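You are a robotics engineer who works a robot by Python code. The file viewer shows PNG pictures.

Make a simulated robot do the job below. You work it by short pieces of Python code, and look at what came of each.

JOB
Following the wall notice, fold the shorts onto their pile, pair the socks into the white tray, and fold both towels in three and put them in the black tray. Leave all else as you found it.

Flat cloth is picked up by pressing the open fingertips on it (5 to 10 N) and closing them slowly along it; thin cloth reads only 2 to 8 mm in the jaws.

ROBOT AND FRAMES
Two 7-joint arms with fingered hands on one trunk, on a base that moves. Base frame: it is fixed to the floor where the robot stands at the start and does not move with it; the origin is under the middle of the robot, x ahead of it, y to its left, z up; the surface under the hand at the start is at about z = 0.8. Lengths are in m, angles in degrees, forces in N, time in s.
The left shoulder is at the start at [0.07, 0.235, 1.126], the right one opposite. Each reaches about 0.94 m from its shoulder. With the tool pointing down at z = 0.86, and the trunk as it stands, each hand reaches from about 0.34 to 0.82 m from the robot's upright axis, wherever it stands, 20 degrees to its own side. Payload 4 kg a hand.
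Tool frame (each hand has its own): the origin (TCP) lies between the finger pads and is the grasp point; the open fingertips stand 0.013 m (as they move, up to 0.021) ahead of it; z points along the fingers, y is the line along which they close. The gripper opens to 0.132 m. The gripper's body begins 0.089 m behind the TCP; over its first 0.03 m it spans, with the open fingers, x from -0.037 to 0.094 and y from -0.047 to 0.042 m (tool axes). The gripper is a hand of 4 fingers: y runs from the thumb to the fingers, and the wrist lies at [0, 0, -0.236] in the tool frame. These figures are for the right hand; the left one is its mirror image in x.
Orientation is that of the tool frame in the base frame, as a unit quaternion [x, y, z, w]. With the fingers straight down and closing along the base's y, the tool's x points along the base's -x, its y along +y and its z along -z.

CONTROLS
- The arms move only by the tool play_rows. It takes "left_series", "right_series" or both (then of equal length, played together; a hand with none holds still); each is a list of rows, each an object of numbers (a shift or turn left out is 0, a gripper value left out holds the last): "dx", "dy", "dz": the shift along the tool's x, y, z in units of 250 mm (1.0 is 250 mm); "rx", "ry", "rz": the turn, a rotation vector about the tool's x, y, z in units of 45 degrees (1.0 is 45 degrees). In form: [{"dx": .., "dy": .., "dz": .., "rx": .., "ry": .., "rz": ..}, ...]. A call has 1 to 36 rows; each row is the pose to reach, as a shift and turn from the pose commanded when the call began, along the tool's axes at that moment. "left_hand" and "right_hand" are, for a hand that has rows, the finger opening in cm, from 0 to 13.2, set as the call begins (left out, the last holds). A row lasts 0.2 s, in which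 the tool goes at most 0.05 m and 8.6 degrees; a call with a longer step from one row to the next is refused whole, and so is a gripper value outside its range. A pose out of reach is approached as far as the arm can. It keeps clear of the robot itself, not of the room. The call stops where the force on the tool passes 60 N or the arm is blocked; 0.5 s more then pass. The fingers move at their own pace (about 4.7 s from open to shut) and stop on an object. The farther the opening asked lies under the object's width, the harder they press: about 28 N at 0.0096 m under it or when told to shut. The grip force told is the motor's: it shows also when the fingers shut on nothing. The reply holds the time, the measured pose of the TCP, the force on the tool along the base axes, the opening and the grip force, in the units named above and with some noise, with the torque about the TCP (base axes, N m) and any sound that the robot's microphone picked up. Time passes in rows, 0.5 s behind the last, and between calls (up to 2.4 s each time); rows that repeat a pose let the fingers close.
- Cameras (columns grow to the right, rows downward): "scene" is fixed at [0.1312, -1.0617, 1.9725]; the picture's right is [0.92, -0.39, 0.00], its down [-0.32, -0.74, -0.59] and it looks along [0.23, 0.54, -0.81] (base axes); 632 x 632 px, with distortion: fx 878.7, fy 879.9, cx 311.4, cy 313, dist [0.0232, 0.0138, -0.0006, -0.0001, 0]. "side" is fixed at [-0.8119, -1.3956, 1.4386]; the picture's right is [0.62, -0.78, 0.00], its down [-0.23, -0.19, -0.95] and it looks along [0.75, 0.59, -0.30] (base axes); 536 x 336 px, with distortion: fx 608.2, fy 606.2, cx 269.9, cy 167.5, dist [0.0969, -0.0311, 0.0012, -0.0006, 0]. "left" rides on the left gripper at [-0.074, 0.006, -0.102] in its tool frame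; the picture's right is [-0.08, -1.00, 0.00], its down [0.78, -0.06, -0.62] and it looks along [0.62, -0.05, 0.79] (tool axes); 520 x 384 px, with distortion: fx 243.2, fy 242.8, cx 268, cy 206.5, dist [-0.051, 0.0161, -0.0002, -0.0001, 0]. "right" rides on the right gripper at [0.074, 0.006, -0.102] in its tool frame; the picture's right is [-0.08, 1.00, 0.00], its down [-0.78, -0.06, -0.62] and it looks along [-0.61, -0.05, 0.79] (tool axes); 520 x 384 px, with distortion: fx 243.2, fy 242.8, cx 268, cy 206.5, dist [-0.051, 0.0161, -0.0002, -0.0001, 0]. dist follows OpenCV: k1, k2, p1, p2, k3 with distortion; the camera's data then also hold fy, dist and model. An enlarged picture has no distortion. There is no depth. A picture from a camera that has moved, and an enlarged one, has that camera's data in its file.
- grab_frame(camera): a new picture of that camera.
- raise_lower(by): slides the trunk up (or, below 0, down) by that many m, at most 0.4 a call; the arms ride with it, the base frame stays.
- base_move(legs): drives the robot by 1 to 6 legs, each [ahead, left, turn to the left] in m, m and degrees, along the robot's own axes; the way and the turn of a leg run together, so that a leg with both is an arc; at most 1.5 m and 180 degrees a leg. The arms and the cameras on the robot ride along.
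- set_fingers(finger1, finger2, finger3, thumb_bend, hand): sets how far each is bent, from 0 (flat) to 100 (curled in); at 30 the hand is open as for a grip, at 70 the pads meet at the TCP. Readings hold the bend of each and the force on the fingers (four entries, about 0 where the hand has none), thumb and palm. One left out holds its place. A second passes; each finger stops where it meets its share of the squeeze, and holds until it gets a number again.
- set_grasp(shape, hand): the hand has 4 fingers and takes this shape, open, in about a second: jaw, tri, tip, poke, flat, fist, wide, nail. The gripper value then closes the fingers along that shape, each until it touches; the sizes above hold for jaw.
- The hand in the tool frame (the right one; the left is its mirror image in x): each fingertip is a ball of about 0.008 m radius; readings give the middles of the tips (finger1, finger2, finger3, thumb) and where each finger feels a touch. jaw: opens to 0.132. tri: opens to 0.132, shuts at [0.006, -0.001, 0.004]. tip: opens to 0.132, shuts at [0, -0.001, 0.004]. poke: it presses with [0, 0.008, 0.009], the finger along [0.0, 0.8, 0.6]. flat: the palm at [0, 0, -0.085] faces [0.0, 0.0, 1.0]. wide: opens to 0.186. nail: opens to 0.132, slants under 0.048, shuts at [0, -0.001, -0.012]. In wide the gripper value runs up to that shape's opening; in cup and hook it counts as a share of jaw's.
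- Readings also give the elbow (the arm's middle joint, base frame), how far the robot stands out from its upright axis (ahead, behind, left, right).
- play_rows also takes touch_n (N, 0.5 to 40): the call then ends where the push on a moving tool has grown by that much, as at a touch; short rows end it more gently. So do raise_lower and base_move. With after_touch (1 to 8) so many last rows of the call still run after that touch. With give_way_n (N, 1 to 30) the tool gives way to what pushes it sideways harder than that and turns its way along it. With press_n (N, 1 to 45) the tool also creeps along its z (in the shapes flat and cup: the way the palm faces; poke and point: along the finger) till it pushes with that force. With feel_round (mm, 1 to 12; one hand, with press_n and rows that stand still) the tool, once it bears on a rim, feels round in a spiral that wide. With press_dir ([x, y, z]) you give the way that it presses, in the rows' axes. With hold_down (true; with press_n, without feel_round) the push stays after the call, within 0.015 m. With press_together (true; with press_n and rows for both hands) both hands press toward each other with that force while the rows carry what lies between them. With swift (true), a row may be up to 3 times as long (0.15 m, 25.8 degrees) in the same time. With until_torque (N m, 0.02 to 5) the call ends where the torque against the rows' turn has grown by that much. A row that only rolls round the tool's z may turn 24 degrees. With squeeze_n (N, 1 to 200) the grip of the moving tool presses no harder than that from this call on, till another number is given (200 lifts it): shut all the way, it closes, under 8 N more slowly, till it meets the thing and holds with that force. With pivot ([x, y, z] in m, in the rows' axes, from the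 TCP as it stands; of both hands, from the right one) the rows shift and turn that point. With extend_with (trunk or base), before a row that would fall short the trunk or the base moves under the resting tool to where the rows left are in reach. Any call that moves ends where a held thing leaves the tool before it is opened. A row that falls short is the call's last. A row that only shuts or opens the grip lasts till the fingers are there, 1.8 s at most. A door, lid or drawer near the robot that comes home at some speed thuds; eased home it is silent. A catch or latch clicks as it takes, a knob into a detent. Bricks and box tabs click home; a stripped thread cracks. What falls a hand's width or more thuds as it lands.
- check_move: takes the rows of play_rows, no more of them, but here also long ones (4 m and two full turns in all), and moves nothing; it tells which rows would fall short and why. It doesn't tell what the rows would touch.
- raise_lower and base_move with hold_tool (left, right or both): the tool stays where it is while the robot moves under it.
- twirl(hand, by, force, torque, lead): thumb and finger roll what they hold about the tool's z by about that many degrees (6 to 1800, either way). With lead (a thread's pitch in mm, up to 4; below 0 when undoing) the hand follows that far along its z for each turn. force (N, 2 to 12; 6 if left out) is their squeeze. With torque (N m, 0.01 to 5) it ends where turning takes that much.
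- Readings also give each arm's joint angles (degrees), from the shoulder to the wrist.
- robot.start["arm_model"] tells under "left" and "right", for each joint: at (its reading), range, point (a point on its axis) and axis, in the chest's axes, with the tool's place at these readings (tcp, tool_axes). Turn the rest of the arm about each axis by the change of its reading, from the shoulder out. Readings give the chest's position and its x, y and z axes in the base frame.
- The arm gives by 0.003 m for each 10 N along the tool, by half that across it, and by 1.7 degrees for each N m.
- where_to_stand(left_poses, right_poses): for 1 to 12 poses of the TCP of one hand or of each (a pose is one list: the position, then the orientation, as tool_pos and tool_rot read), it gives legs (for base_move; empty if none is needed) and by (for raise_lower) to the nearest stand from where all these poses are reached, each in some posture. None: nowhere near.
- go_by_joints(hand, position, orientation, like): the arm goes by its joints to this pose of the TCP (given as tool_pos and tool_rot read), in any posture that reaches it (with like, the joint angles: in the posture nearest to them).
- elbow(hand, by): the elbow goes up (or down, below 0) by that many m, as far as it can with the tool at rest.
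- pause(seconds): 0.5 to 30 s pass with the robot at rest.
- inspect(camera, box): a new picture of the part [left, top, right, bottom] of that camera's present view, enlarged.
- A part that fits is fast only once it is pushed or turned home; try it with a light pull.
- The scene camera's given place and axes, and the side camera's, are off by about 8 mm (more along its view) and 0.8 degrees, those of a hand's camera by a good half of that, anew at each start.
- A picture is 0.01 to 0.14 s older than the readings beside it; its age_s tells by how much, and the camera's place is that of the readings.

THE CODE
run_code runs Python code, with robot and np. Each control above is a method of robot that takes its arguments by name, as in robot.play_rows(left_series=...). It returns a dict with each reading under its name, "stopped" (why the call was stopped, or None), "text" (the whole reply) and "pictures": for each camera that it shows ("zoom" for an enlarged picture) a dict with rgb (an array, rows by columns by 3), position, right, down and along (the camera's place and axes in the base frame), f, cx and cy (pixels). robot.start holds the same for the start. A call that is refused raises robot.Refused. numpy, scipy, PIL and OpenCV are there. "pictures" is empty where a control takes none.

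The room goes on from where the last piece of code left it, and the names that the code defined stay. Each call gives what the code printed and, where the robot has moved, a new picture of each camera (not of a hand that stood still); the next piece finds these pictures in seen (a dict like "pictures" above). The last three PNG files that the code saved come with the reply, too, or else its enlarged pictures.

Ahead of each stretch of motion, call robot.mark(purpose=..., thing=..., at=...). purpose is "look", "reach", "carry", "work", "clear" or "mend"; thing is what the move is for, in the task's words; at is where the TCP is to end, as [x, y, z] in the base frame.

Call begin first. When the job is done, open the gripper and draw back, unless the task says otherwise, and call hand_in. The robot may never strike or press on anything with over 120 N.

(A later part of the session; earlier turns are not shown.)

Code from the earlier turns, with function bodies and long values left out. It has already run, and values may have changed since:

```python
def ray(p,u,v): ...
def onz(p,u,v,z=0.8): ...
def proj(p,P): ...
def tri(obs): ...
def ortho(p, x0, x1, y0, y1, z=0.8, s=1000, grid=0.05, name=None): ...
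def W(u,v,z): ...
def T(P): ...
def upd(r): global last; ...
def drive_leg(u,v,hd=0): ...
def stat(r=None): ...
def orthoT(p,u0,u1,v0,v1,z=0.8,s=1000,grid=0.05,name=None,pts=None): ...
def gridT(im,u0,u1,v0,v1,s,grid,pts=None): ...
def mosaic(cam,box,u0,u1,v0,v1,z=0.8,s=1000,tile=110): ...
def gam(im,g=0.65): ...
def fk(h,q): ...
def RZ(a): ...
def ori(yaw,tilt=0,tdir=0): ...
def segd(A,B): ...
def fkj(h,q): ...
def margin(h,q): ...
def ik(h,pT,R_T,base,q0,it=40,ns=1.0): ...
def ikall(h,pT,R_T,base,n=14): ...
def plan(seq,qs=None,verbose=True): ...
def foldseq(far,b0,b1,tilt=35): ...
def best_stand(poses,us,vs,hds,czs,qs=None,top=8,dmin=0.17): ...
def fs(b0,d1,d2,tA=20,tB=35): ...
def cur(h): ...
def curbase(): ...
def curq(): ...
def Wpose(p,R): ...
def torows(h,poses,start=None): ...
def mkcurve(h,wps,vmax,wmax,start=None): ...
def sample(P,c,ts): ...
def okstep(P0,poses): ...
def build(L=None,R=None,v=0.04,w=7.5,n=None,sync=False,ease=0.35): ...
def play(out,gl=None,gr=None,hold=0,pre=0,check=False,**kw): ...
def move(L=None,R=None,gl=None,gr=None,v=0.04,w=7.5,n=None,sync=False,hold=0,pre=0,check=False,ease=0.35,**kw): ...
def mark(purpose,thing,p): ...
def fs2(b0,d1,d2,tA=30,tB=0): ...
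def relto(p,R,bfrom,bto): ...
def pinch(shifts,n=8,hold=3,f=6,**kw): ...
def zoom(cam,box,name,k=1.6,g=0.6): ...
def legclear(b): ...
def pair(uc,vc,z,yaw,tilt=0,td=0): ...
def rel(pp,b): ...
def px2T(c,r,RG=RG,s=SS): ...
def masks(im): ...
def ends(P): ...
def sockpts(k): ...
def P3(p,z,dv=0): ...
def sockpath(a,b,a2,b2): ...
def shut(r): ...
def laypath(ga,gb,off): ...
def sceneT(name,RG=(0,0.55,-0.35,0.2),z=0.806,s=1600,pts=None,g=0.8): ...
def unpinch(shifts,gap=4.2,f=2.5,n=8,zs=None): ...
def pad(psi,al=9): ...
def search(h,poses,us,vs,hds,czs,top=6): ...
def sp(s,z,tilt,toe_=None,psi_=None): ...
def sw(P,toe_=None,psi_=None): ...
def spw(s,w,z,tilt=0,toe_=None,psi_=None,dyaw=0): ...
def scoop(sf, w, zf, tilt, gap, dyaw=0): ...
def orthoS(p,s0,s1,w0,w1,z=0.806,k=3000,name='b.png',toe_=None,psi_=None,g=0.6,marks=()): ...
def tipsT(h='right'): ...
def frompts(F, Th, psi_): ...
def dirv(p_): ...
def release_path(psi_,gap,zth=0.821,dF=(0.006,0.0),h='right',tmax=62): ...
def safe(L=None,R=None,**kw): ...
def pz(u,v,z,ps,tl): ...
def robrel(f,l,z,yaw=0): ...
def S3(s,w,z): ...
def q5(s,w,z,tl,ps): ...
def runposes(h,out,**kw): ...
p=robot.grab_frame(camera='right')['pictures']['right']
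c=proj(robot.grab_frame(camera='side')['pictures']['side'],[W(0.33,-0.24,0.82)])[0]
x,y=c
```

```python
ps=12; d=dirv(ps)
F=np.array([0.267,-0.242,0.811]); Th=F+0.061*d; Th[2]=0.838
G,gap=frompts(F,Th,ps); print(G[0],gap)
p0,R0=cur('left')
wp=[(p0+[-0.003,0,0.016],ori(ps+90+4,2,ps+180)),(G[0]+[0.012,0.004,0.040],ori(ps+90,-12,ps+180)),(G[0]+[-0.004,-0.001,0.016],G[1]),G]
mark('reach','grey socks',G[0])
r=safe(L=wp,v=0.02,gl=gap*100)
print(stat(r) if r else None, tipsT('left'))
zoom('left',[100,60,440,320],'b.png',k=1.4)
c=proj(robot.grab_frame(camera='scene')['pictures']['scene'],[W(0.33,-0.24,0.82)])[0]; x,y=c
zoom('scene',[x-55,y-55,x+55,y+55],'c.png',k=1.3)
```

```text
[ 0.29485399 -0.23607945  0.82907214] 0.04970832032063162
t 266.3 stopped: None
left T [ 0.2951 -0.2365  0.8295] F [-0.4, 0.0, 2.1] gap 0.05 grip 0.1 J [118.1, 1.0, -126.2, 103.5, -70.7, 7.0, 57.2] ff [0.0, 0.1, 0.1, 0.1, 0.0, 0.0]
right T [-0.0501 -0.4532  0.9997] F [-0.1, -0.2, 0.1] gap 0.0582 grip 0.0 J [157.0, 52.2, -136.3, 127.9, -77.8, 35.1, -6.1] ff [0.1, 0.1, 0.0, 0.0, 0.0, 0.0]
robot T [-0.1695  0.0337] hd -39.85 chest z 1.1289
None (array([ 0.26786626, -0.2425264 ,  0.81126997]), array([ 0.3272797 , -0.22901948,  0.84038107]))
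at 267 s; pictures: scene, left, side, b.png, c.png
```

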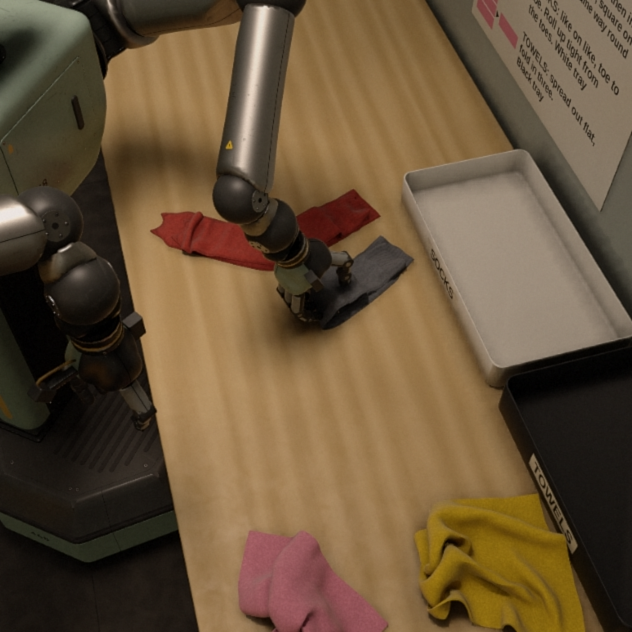

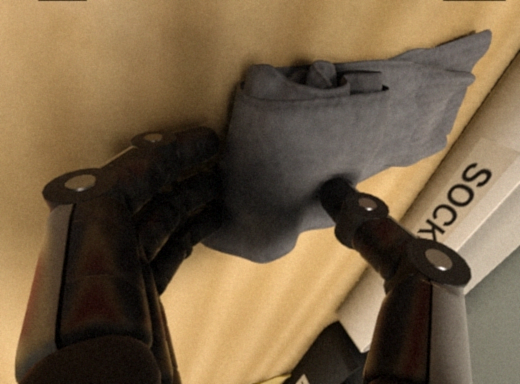

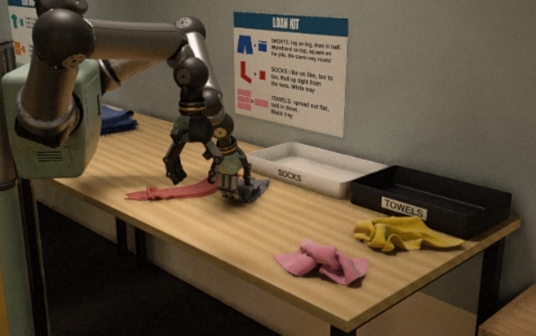

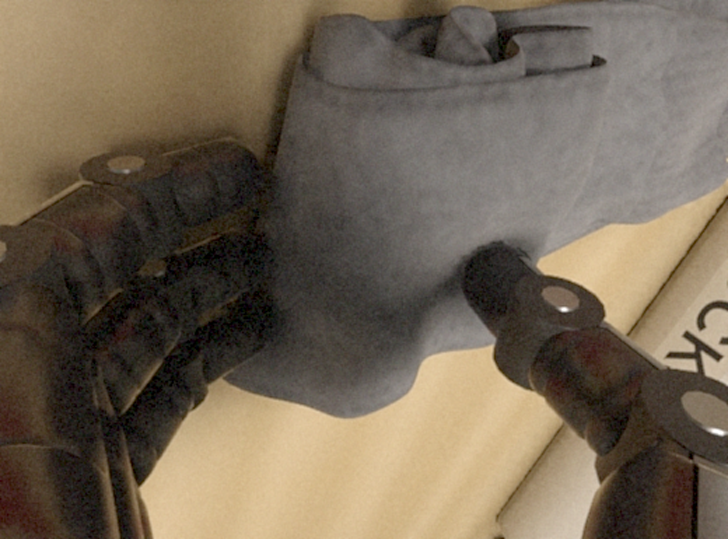

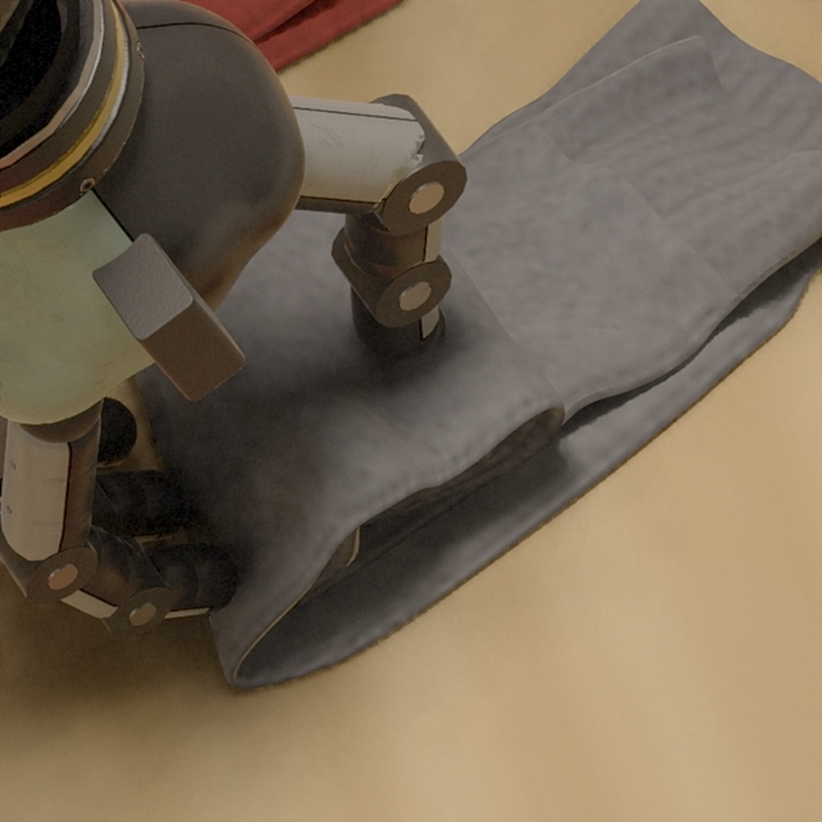

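```python
p0,R0=cur('left'); d=dirv(ps)
mark('work','grey socks',p0+0.013*d+[0,0,-0.004])
out=[(p0+(0.013*d+[0,0,-0.004])*min(1,(i+1)/8),R0) for i in range(11)]
r=play({'left':out},gl=0,squeeze_n=7.5)
stat(r); print(shut(r),tipsT('left'))
zoom('left',[100,60,440,320],'b.png',k=1.4)
c=proj(robot.grab_frame(camera='scene')['pictures']['scene'],[W(0.33,-0.24,0.82)])[0]; x,y=c
zoom('scene',[x-55,y-55,x+55,y+55],'c.png',k=1.3)
```

```text
t 269.2 stopped: None
left T [ 0.3068 -0.234   0.8257] F [-0.9, -0.3, 2.4] gap 0.0028 grip 1.7 J [117.6, 2.2, -127.2, 102.9, -70.0, 6.2, 55.6] ff [0.0, 0.0, 0.1, 0.0, 0.1, 0.1]
right T [-0.0511 -0.454   0.9997] F [0.1, -0.1, 0.2] gap 0.0582 grip 0.0 J [157.0, 52.2, -136.3, 127.9, -77.8, 35.1, -6.2] ff [0.0, 0.0, 0.1, 0.0, 0.1, 0.0]
robot T [-0.1695  0.0337] hd -39.85 chest z 1.1285
{'left': 0.0296, 'right': 0.0773} (array([ 0.30255541, -0.23557558,  0.81659263]), array([ 0.32800795, -0.22963324,  0.83042256]))
at 270 s; pictures: scene, left, side, b.png, c.png
```

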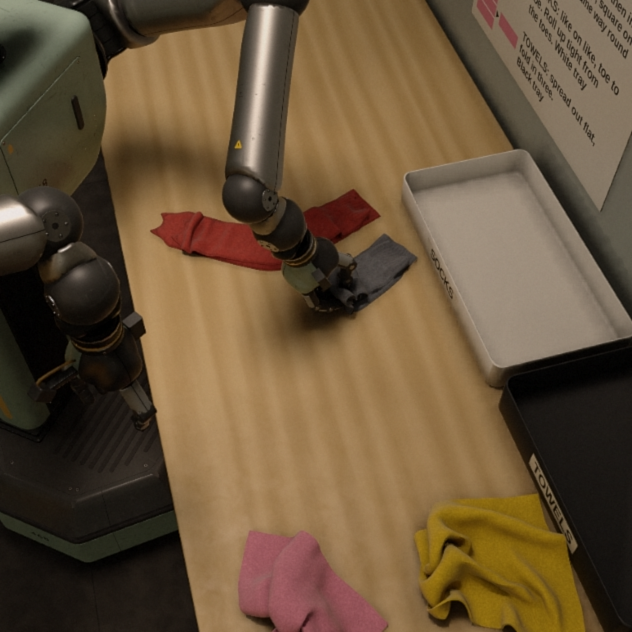

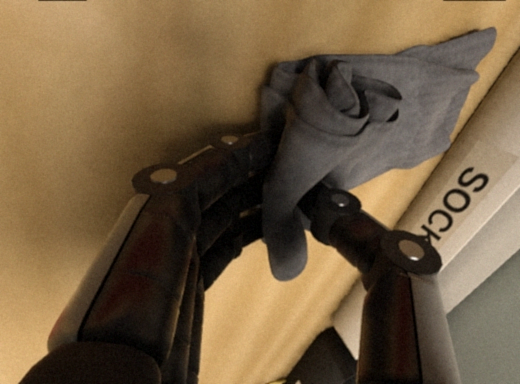

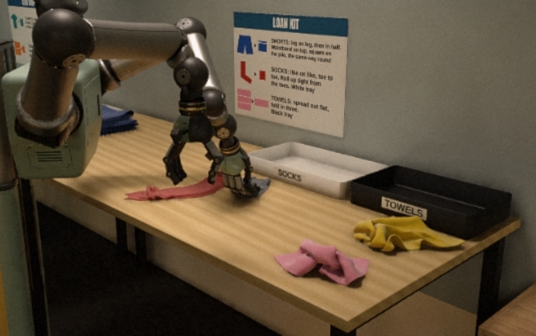

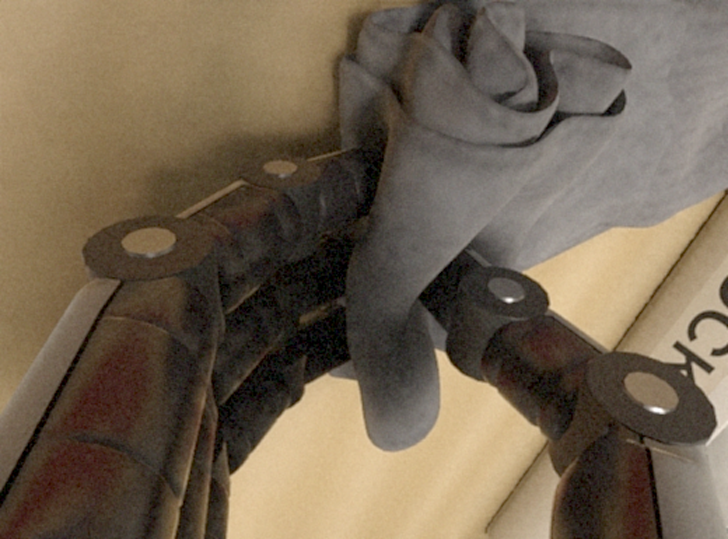

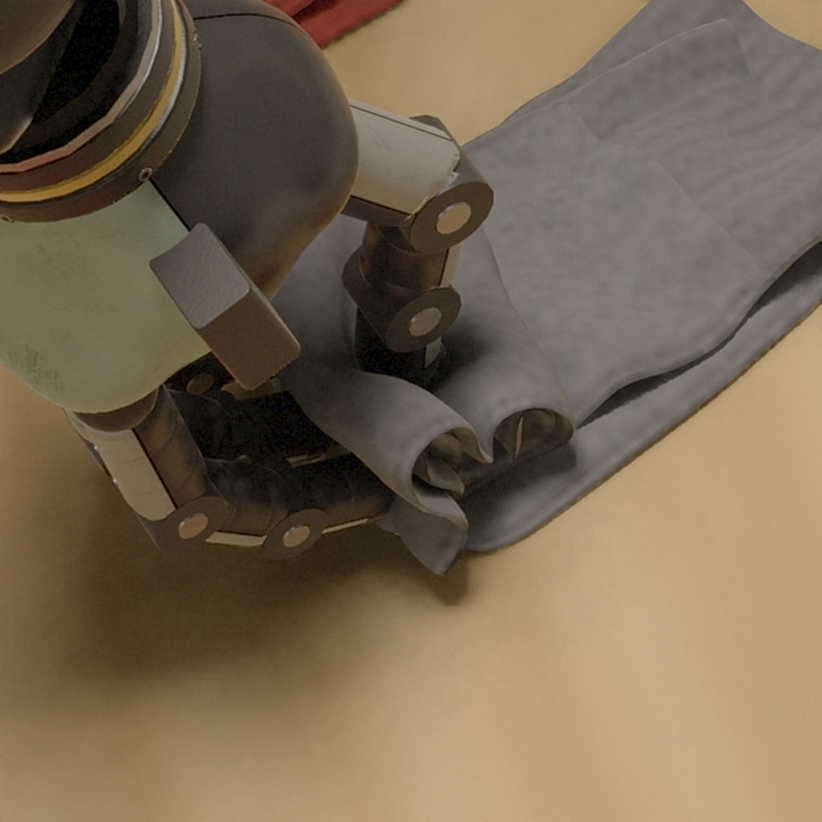

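```python
p0,R0=cur('left')
r=play({'left':[(p0,R0)]*2},gl=0,squeeze_n=7.5)
print(shut(r), r['left_grip_force'] if 'left_grip_force' in r else '')
b=p0[:2]-0.052*dirv(22)[:2]; d=dirv(22)[:2]
wp=[pz(*(p0[:2]-0.03*d),0.834,14,-21),pz(*b,0.847,16,-10),pz(*(b+0.017*d),0.863,19,12)]
mark('work','grey socks',P3(np.r_[b+0.062*d,0],0.842))
r=safe(L=wp,v=0.02,w=6)
stat(r); print(shut(r),tipsT('left'))
zoom('left',[100,60,440,320],'b.png',k=1.4)
c=proj(robot.grab_frame(camera='scene')['pictures']['scene'],[W(0.31,-0.24,0.82)])[0]; x,y=c
zoom('scene',[x-55,y-55,x+55,y+55],'c.png',k=1.3)
```

```text
{'left': 0.0266, 'right': 0.0773} 7.5
t 272.5 stopped: None
left T [ 0.2753 -0.2467  0.8628] F [-0.2, -0.6, -0.5] gap 0.0032 grip 7.7 J [114.5, 22.9, -118.0, 97.7, -60.0, 28.7, 45.4] ff [0.0, 0.0, 0.0, 0.0, 0.0, 0.0]
right T [-0.0506 -0.4537  0.9998] F [0.2, -0.1, 0.2] gap 0.0582 grip 0.0 J [157.2, 52.3, -136.3, 127.8, -77.9, 35.2, -6.3] ff [0.0, 0.0, 0.1, 0.0, 0.0, 0.0]
robot T [-0.1695  0.0337] hd -39.85 chest z 1.1275
{'left': 0.0267, 'right': 0.0773} (array([ 0.26684944, -0.24984446,  0.85759243]), array([ 0.29169003, -0.24032896,  0.8546872 ]))
at 272 s; pictures: scene, left, side, b.png, c.png
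```

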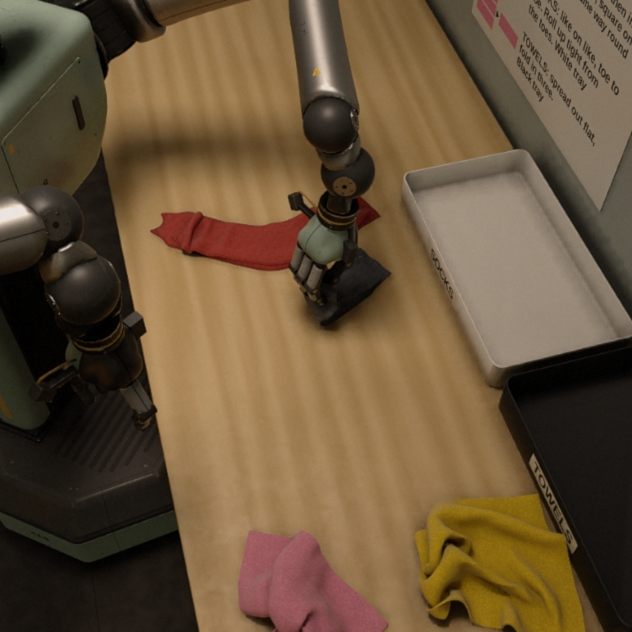

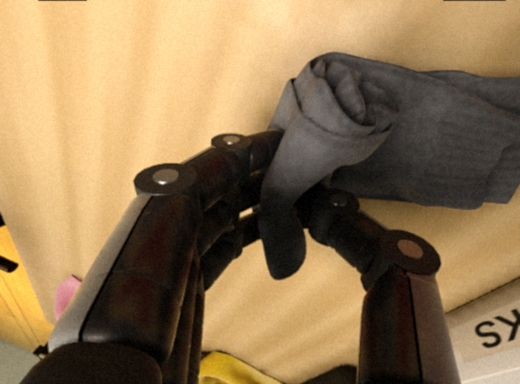

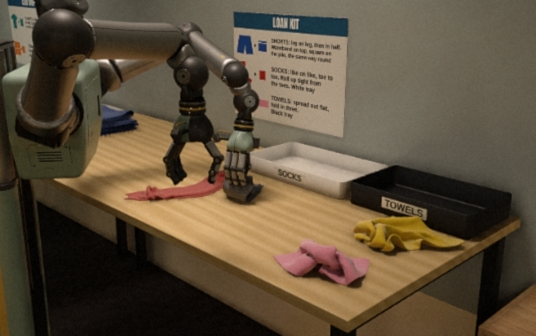

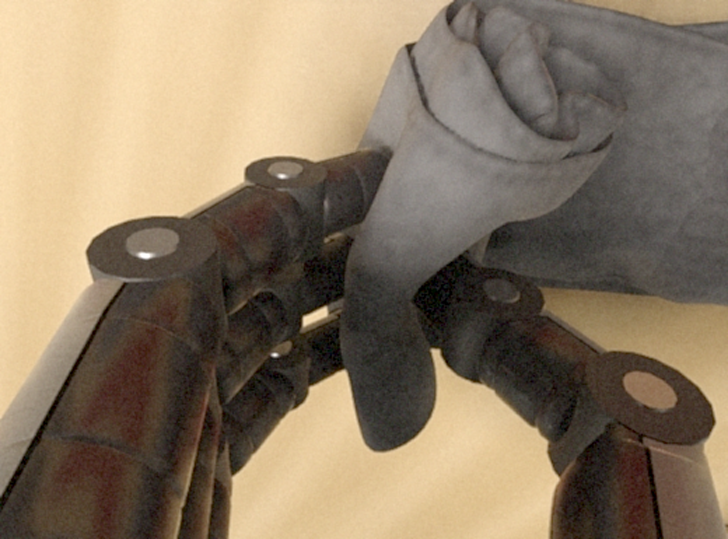

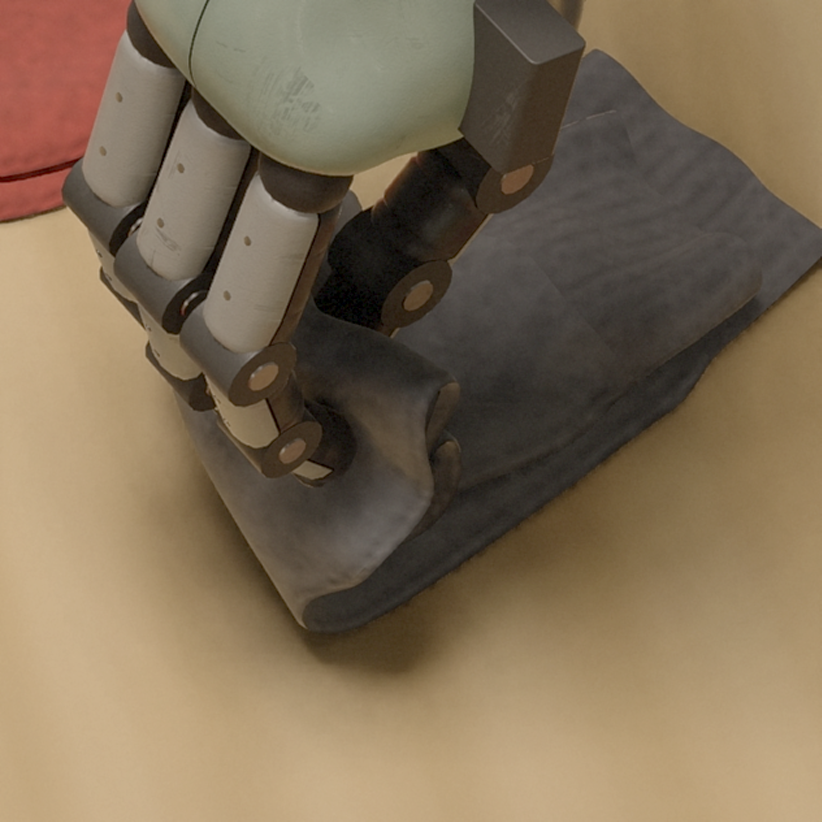

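```python
wp=[pz(*(b+0.040*d),0.856,22,35),pz(*(b+0.055*d),0.843,23,53)]
r=safe(L=wp,v=0.02,w=6)
stat(r); print(shut(r),tipsT('left'))
zoom('left',[100,60,440,320],'b.png',k=1.4)
c=proj(robot.grab_frame(camera='scene')['pictures']['scene'],[W(0.31,-0.24,0.82)])[0]; x,y=c
zoom('scene',[x-55,y-55,x+55,y+55],'c.png',k=1.3)
c=proj(robot.grab_frame(camera='side')['pictures']['side'],[W(0.31,-0.24,0.82)])[0]; x,y=c
zoom('side',[x-45,y-28,x+45,y+28],'a.png',k=1.6)
```

```text
t 274.4 stopped: None
left T [ 0.3099 -0.2324  0.8436] F [0.4, -1.9, -0.1] gap 0.003 grip 7.6 J [96.7, 36.6, -115.4, 78.1, -47.0, 59.4, 29.0] ff [0.1, 0.0, 0.0, 0.0, 0.1, 0.0]
right T [-0.0507 -0.4534  0.9999] F [0.0, -0.1, 0.3] gap 0.0582 grip 0.1 J [157.2, 52.3, -136.3, 127.8, -77.9, 35.2, -6.3] ff [0.0, 0.0, 0.0, 0.1, 0.0, 0.0]
robot T [-0.1695  0.0337] hd -39.85 chest z 1.1275
{'left': 0.0258, 'right': 0.0773} (array([ 0.30060722, -0.23661672,  0.84550788]), array([ 0.31706059, -0.22968574,  0.82691708]))
at 274 s; pictures: scene, left, side, b.png, c.png, a.png
```

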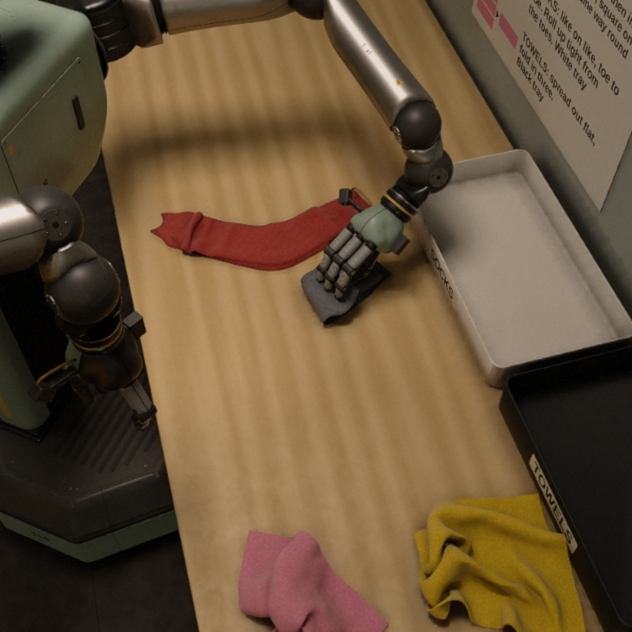

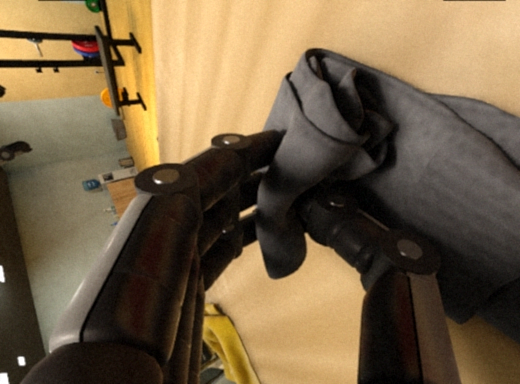

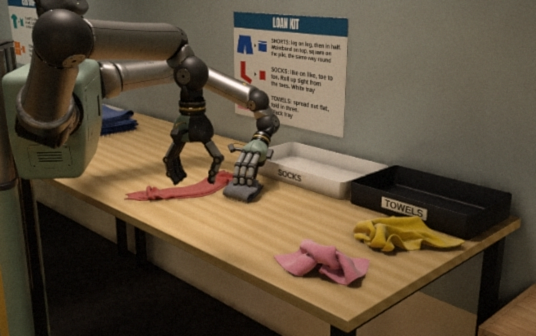

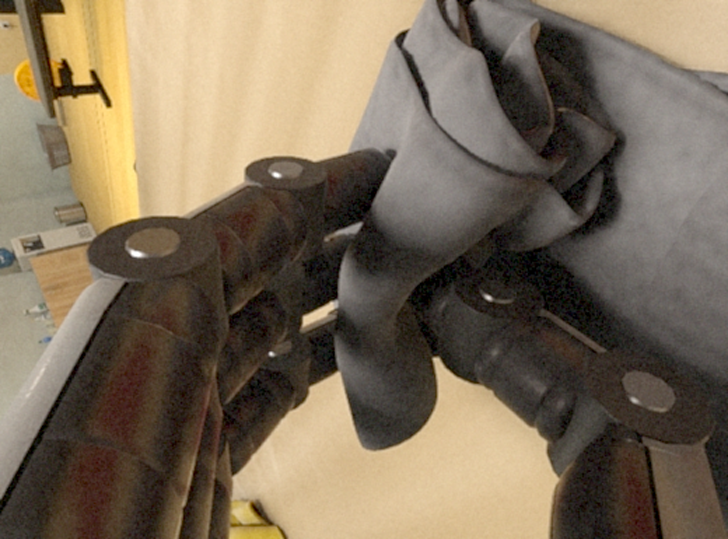

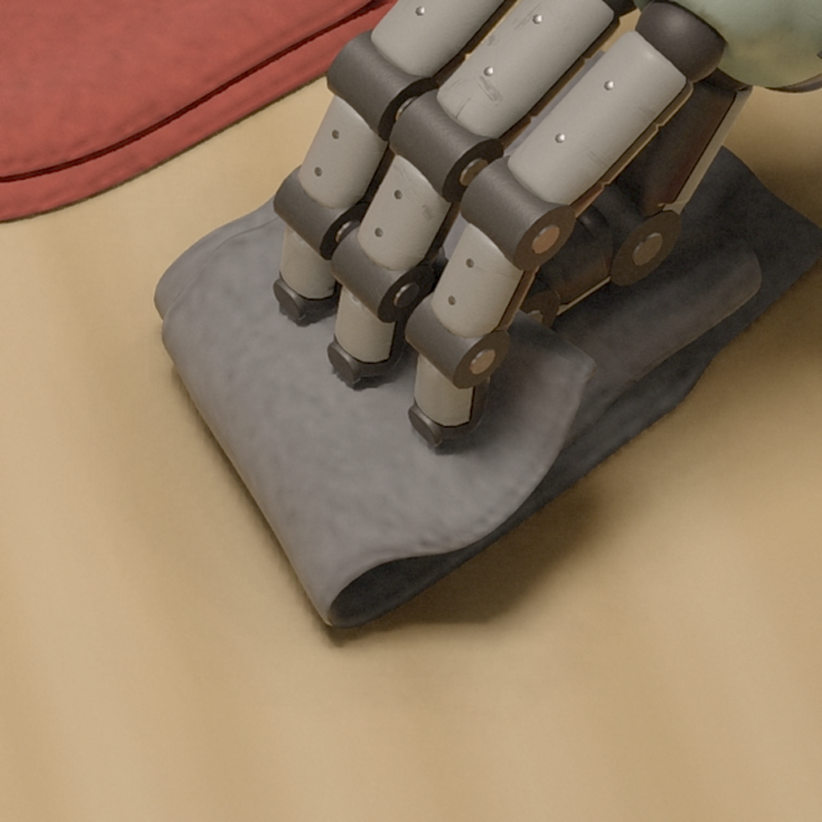

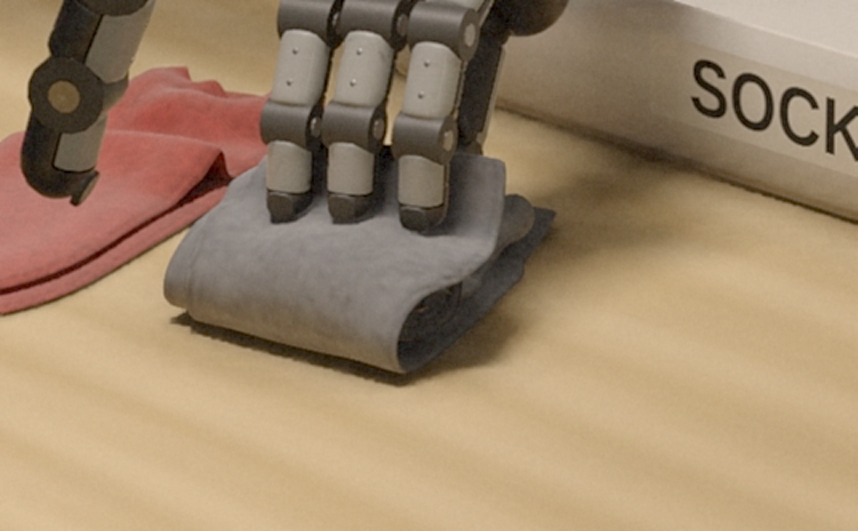

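```python
out=release_path(23,0.05,zth=0.826,dF=(0.012,-0.004),h='left',tmax=50)
mark('work','grey socks',out[-1][0])
r=runposes('left',out,gl=5.0)
stat(r); print(shut(r),tipsT('left'))
zoom('left',[100,20,440,280],'b.png',k=1.4)
c=proj(robot.grab_frame(camera='scene')['pictures']['scene'],[W(0.32,-0.24,0.82)])[0]; x,y=c
zoom('scene',[x-55,y-55,x+55,y+55],'c.png',k=1.3)
sceneT('a.png',RG=(0.2,0.5,-0.35,-0.05),s=2800)
```

```text
t 277.0 stopped: None
left T [ 0.3425 -0.2199  0.8387] F [-0.2, -0.4, 0.1] gap 0.0512 grip 0.2 J [112.5, 28.4, -122.7, 92.2, -58.8, 29.5, 38.0] ff [0.0, 0.0, 0.0, 0.0, 0.0, 0.0]
right T [-0.0509 -0.4538  0.9997] F [0.0, -0.3, 0.3] gap 0.0582 grip 0.1 J [157.2, 52.2, -136.3, 127.8, -77.9, 35.2, -6.3] ff [0.0, 0.0, 0.1, 0.1, 0.0, 0.0]
robot T [-0.1695  0.0337] hd -39.85 chest z 1.1276
{'left': 0.068, 'right': 0.0773} (array([ 0.31196944, -0.23317137,  0.8414924 ]), array([ 0.37329236, -0.20734413,  0.82737313]))
at 279 s; pictures: scene, left, side, b.png, c.png, a.png
```

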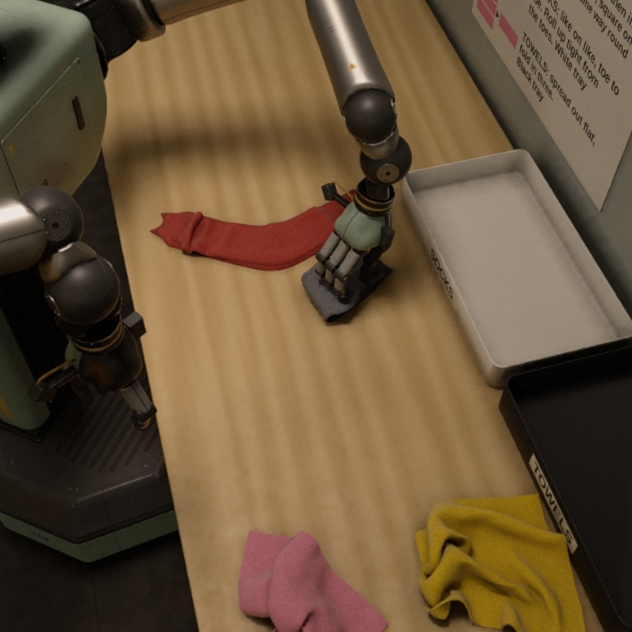

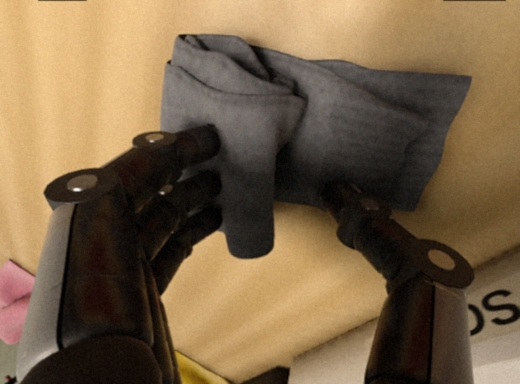

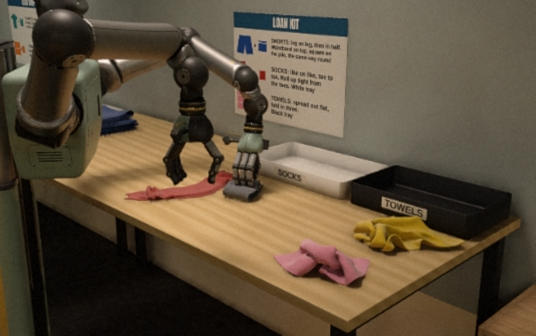

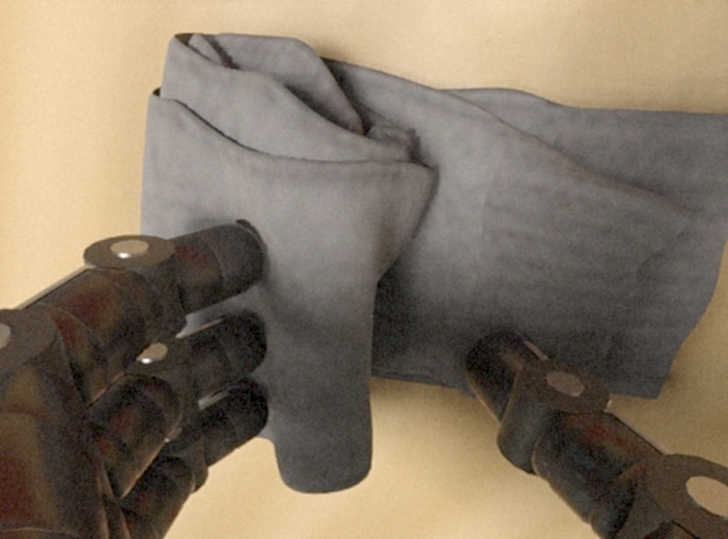

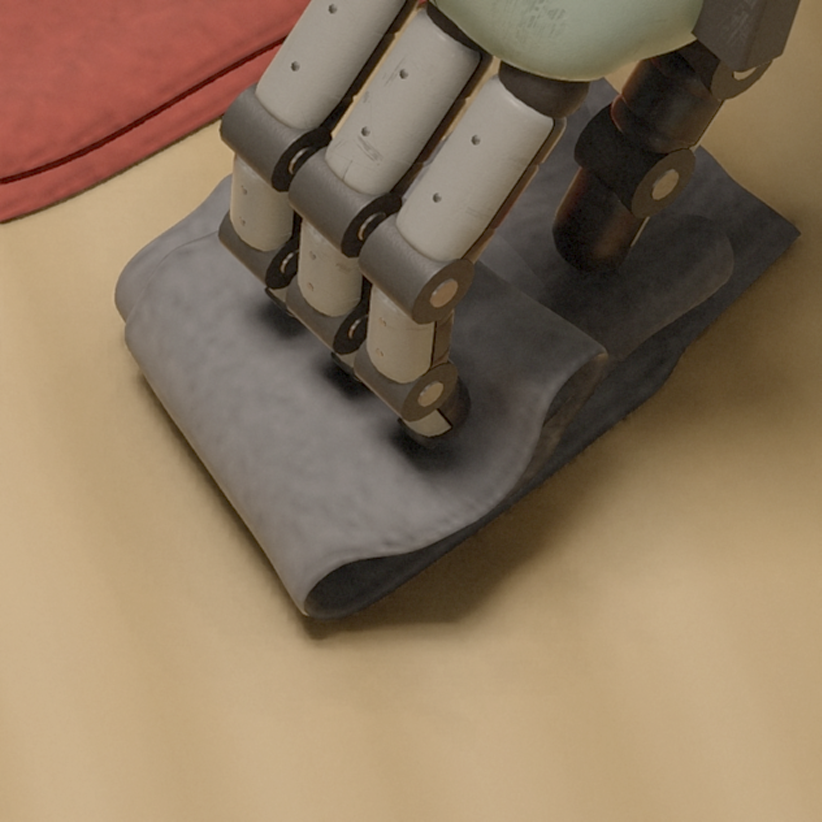

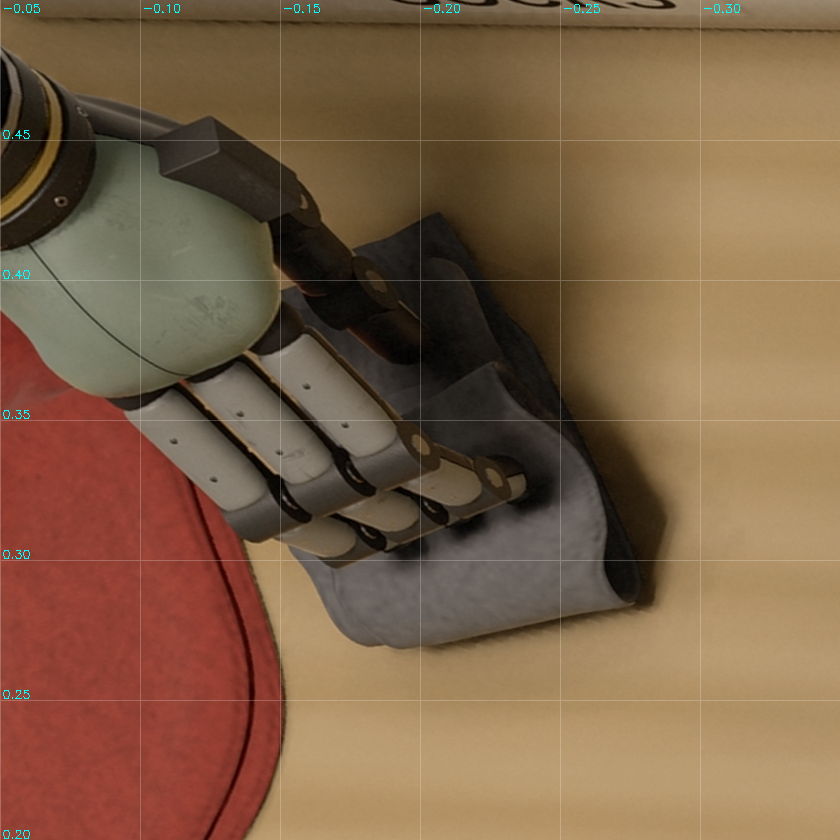

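```python
ps=17; d=dirv(ps)
F=np.array([0.260,-0.238,0.811]); Th=F+0.066*d; Th[2]=0.840
G,gap=frompts(F,Th,ps); print(G[0],gap)
p0,R0=cur('left')
wp=[(p0+[-0.002,0,0.022],ori(ps+90+4,-2,ps+180)),(G[0]+[0.014,0.005,0.042],ori(ps+90,-14,ps+180)),(G[0]+[-0.004,-0.001,0.016],G[1]),G]
mark('reach','grey socks',G[0])
r=safe(L=wp,v=0.02,gl=gap*100)
stat(r); print(tipsT('left'))
zoom('left',[100,20,440,280],'b.png',k=1.4)
c=proj(robot.grab_frame(camera='scene')['pictures']['scene'],[W(0.32,-0.24,0.82)])[0]; x,y=c
zoom('scene',[x-55,y-55,x+55,y+55],'c.png',k=1.3)
```

```text
[ 0.28963458 -0.2289398   0.8300776 ] 0.05509022125087418
t 281.1 stopped: None
left T [ 0.2884 -0.229   0.8312] F [-0.9, -0.1, 3.8] gap 0.0546 grip 0.1 J [117.1, 1.1, -124.6, 103.0, -73.4, 8.5, 61.4] ff [0.0, 0.1, 0.0, 0.1, 0.0, 0.1]
right T [-0.051  -0.4532  1.0002] F [0.2, -0.1, 0.2] gap 0.0582 grip 0.1 J [157.0, 52.2, -136.3, 127.9, -77.7, 35.0, -6.1] ff [0.0, 0.1, 0.0, 0.1, 0.1, 0.0]
robot T [-0.1695  0.0337] hd -39.85 chest z 1.1292
(array([ 0.2600165 , -0.23736981,  0.81269054]), array([ 0.32230846, -0.21923714,  0.84376702]))
at 281 s; pictures: scene, left, side, b.png, c.png
```

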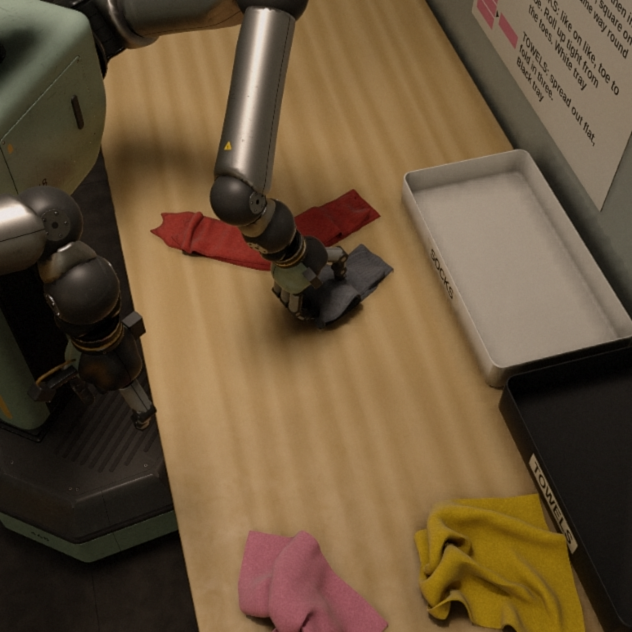

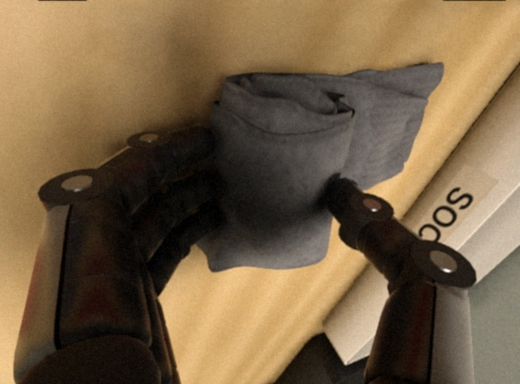

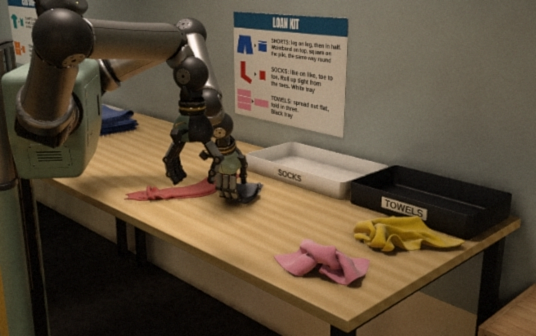

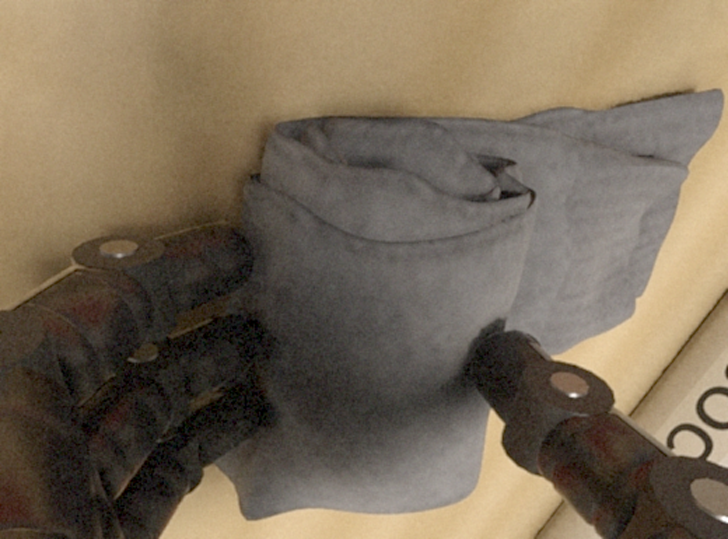

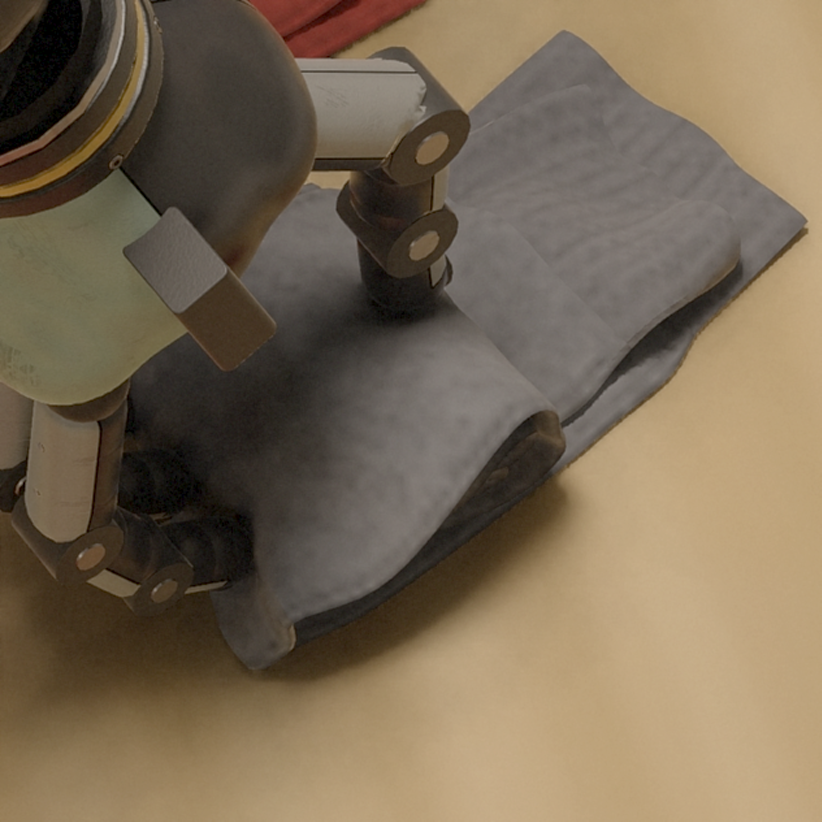

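```python
p0,R0=cur('left'); d=dirv(ps)
sh=0.015*d+[0,0,-0.005]
mark('work','grey socks',p0+sh)
out=[(p0+sh*min(1,(i+1)/11),R0) for i in range(15)]
r=play({'left':out},gl=0,squeeze_n=7.5)
stat(r); print(shut(r),tipsT('left'))
zoom('left',[100,20,440,280],'b.png',k=1.4)
c=proj(robot.grab_frame(camera='scene')['pictures']['scene'],[W(0.32,-0.24,0.82)])[0]; x,y=c
zoom('scene',[x-55,y-55,x+55,y+55],'c.png',k=1.3)
```

```text
t 284.3 stopped: None
left T [ 0.3031 -0.2245  0.8249] F [-0.3, -0.7, 3.0] gap 0.0032 grip 7.8 J [116.5, 2.5, -126.0, 102.5, -72.8, 7.4, 59.7] ff [0.0, 0.0, 0.0, 0.0, 0.1, 0.1]
right T [-0.0509 -0.4538  0.9996] F [0.0, 0.0, 0.2] gap 0.0582 grip 0.1 J [157.0, 52.2, -136.3, 127.9, -77.7, 35.0, -6.1] ff [0.0, 0.0, 0.1, 0.0, 0.0, 0.0]
robot T [-0.1695  0.0337] hd -39.85 chest z 1.1291
{'left': 0.028, 'right': 0.0773} (array([ 0.29850374, -0.22553402,  0.81611214]), array([ 0.32269295, -0.21899156,  0.8286982 ]))
at 284 s; pictures: scene, left, side, b.png, c.png
```

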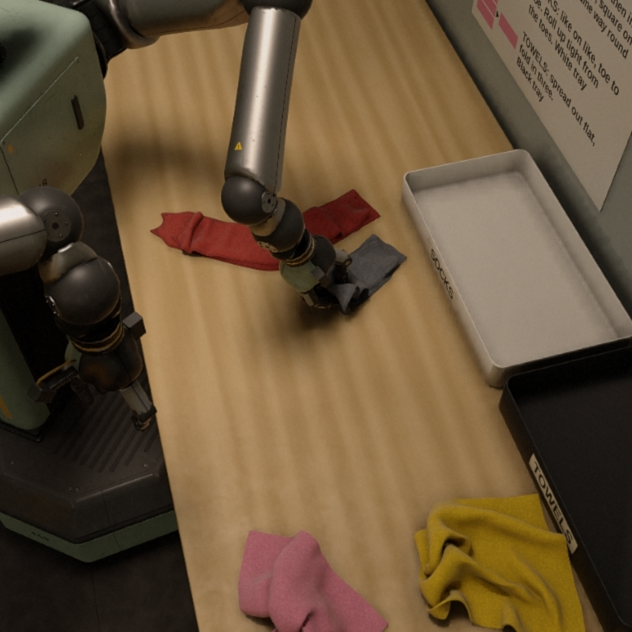

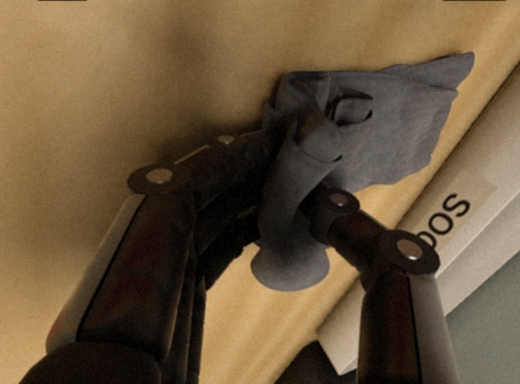

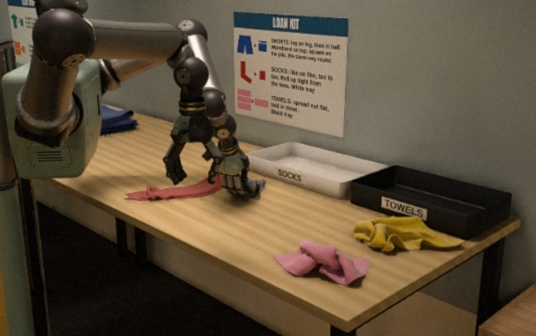

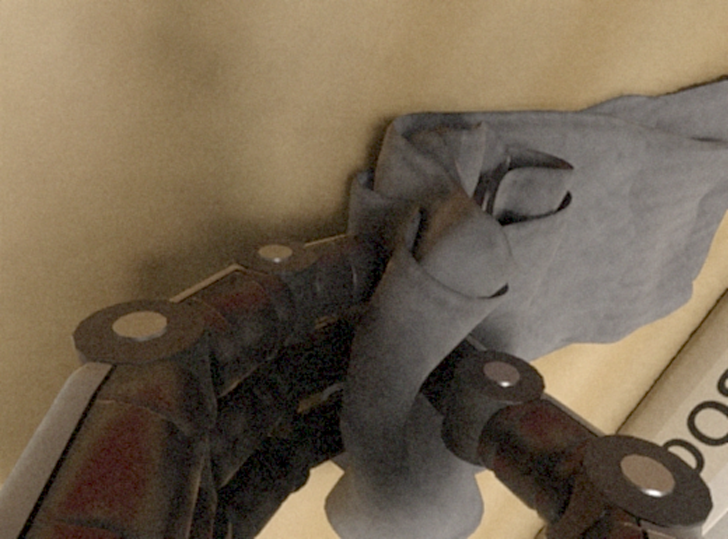

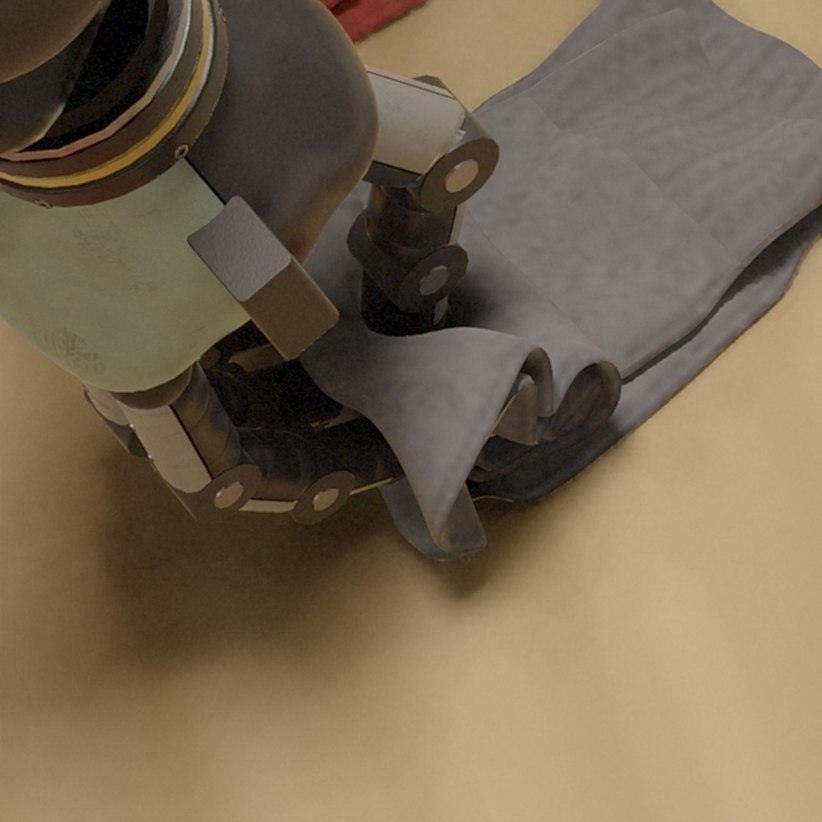

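```python
p0,R0=cur('left')
d=dirv(24)[:2]; b=p0[:2]-0.075*d
wp=[pz(*(p0[:2]-0.045*d),0.834,19,-21),pz(*b,0.847,21,-8),pz(*(b+0.017*d),0.862,23,16),pz(*(b+0.042*d),0.856,24,44),pz(*(b+0.056*d),0.843,24,68)]
mark('work','grey socks',wp[-1][0])
r=safe(L=wp,v=0.025,w=7)
stat(r); print(shut(r),tipsT('left'))
zoom('left',[100,20,440,280],'b.png',k=1.4)
c=proj(robot.grab_frame(camera='scene')['pictures']['scene'],[W(0.30,-0.24,0.82)])[0]; x,y=c
zoom('scene',[x-55,y-55,x+55,y+55],'c.png',k=1.3)
c=proj(robot.grab_frame(camera='side')['pictures']['side'],[W(0.29,-0.24,0.82)])[0]; x,y=c
zoom('side',[x-45,y-28,x+45,y+28],'a.png',k=1.6)
```

```text
t 288.2 stopped: None
left T [ 0.2865 -0.2317  0.8427] F [0.9, -2.0, -0.7] gap 0.0018 grip 7.7 J [87.0, 39.5, -109.9, 76.5, -39.0, 68.0, 31.5] ff [0.0, 0.0, 0.0, 0.0, 0.1, 0.0]
right T [-0.0503 -0.4531  0.9997] F [0.2, 0.0, 0.1] gap 0.0582 grip 0.1 J [157.1, 52.3, -136.3, 127.9, -77.8, 35.1, -6.2] ff [0.1, 0.1, 0.0, 0.0, 0.0, 0.0]
robot T [-0.1695  0.0337] hd -39.85 chest z 1.1287
{'left': 0.027, 'right': 0.0773} (array([ 0.27674614, -0.23534809,  0.8478082 ]), array([ 0.28893161, -0.23082993,  0.82412549]))
at 289 s; pictures: scene, left, side, b.png, c.png, a.png
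```

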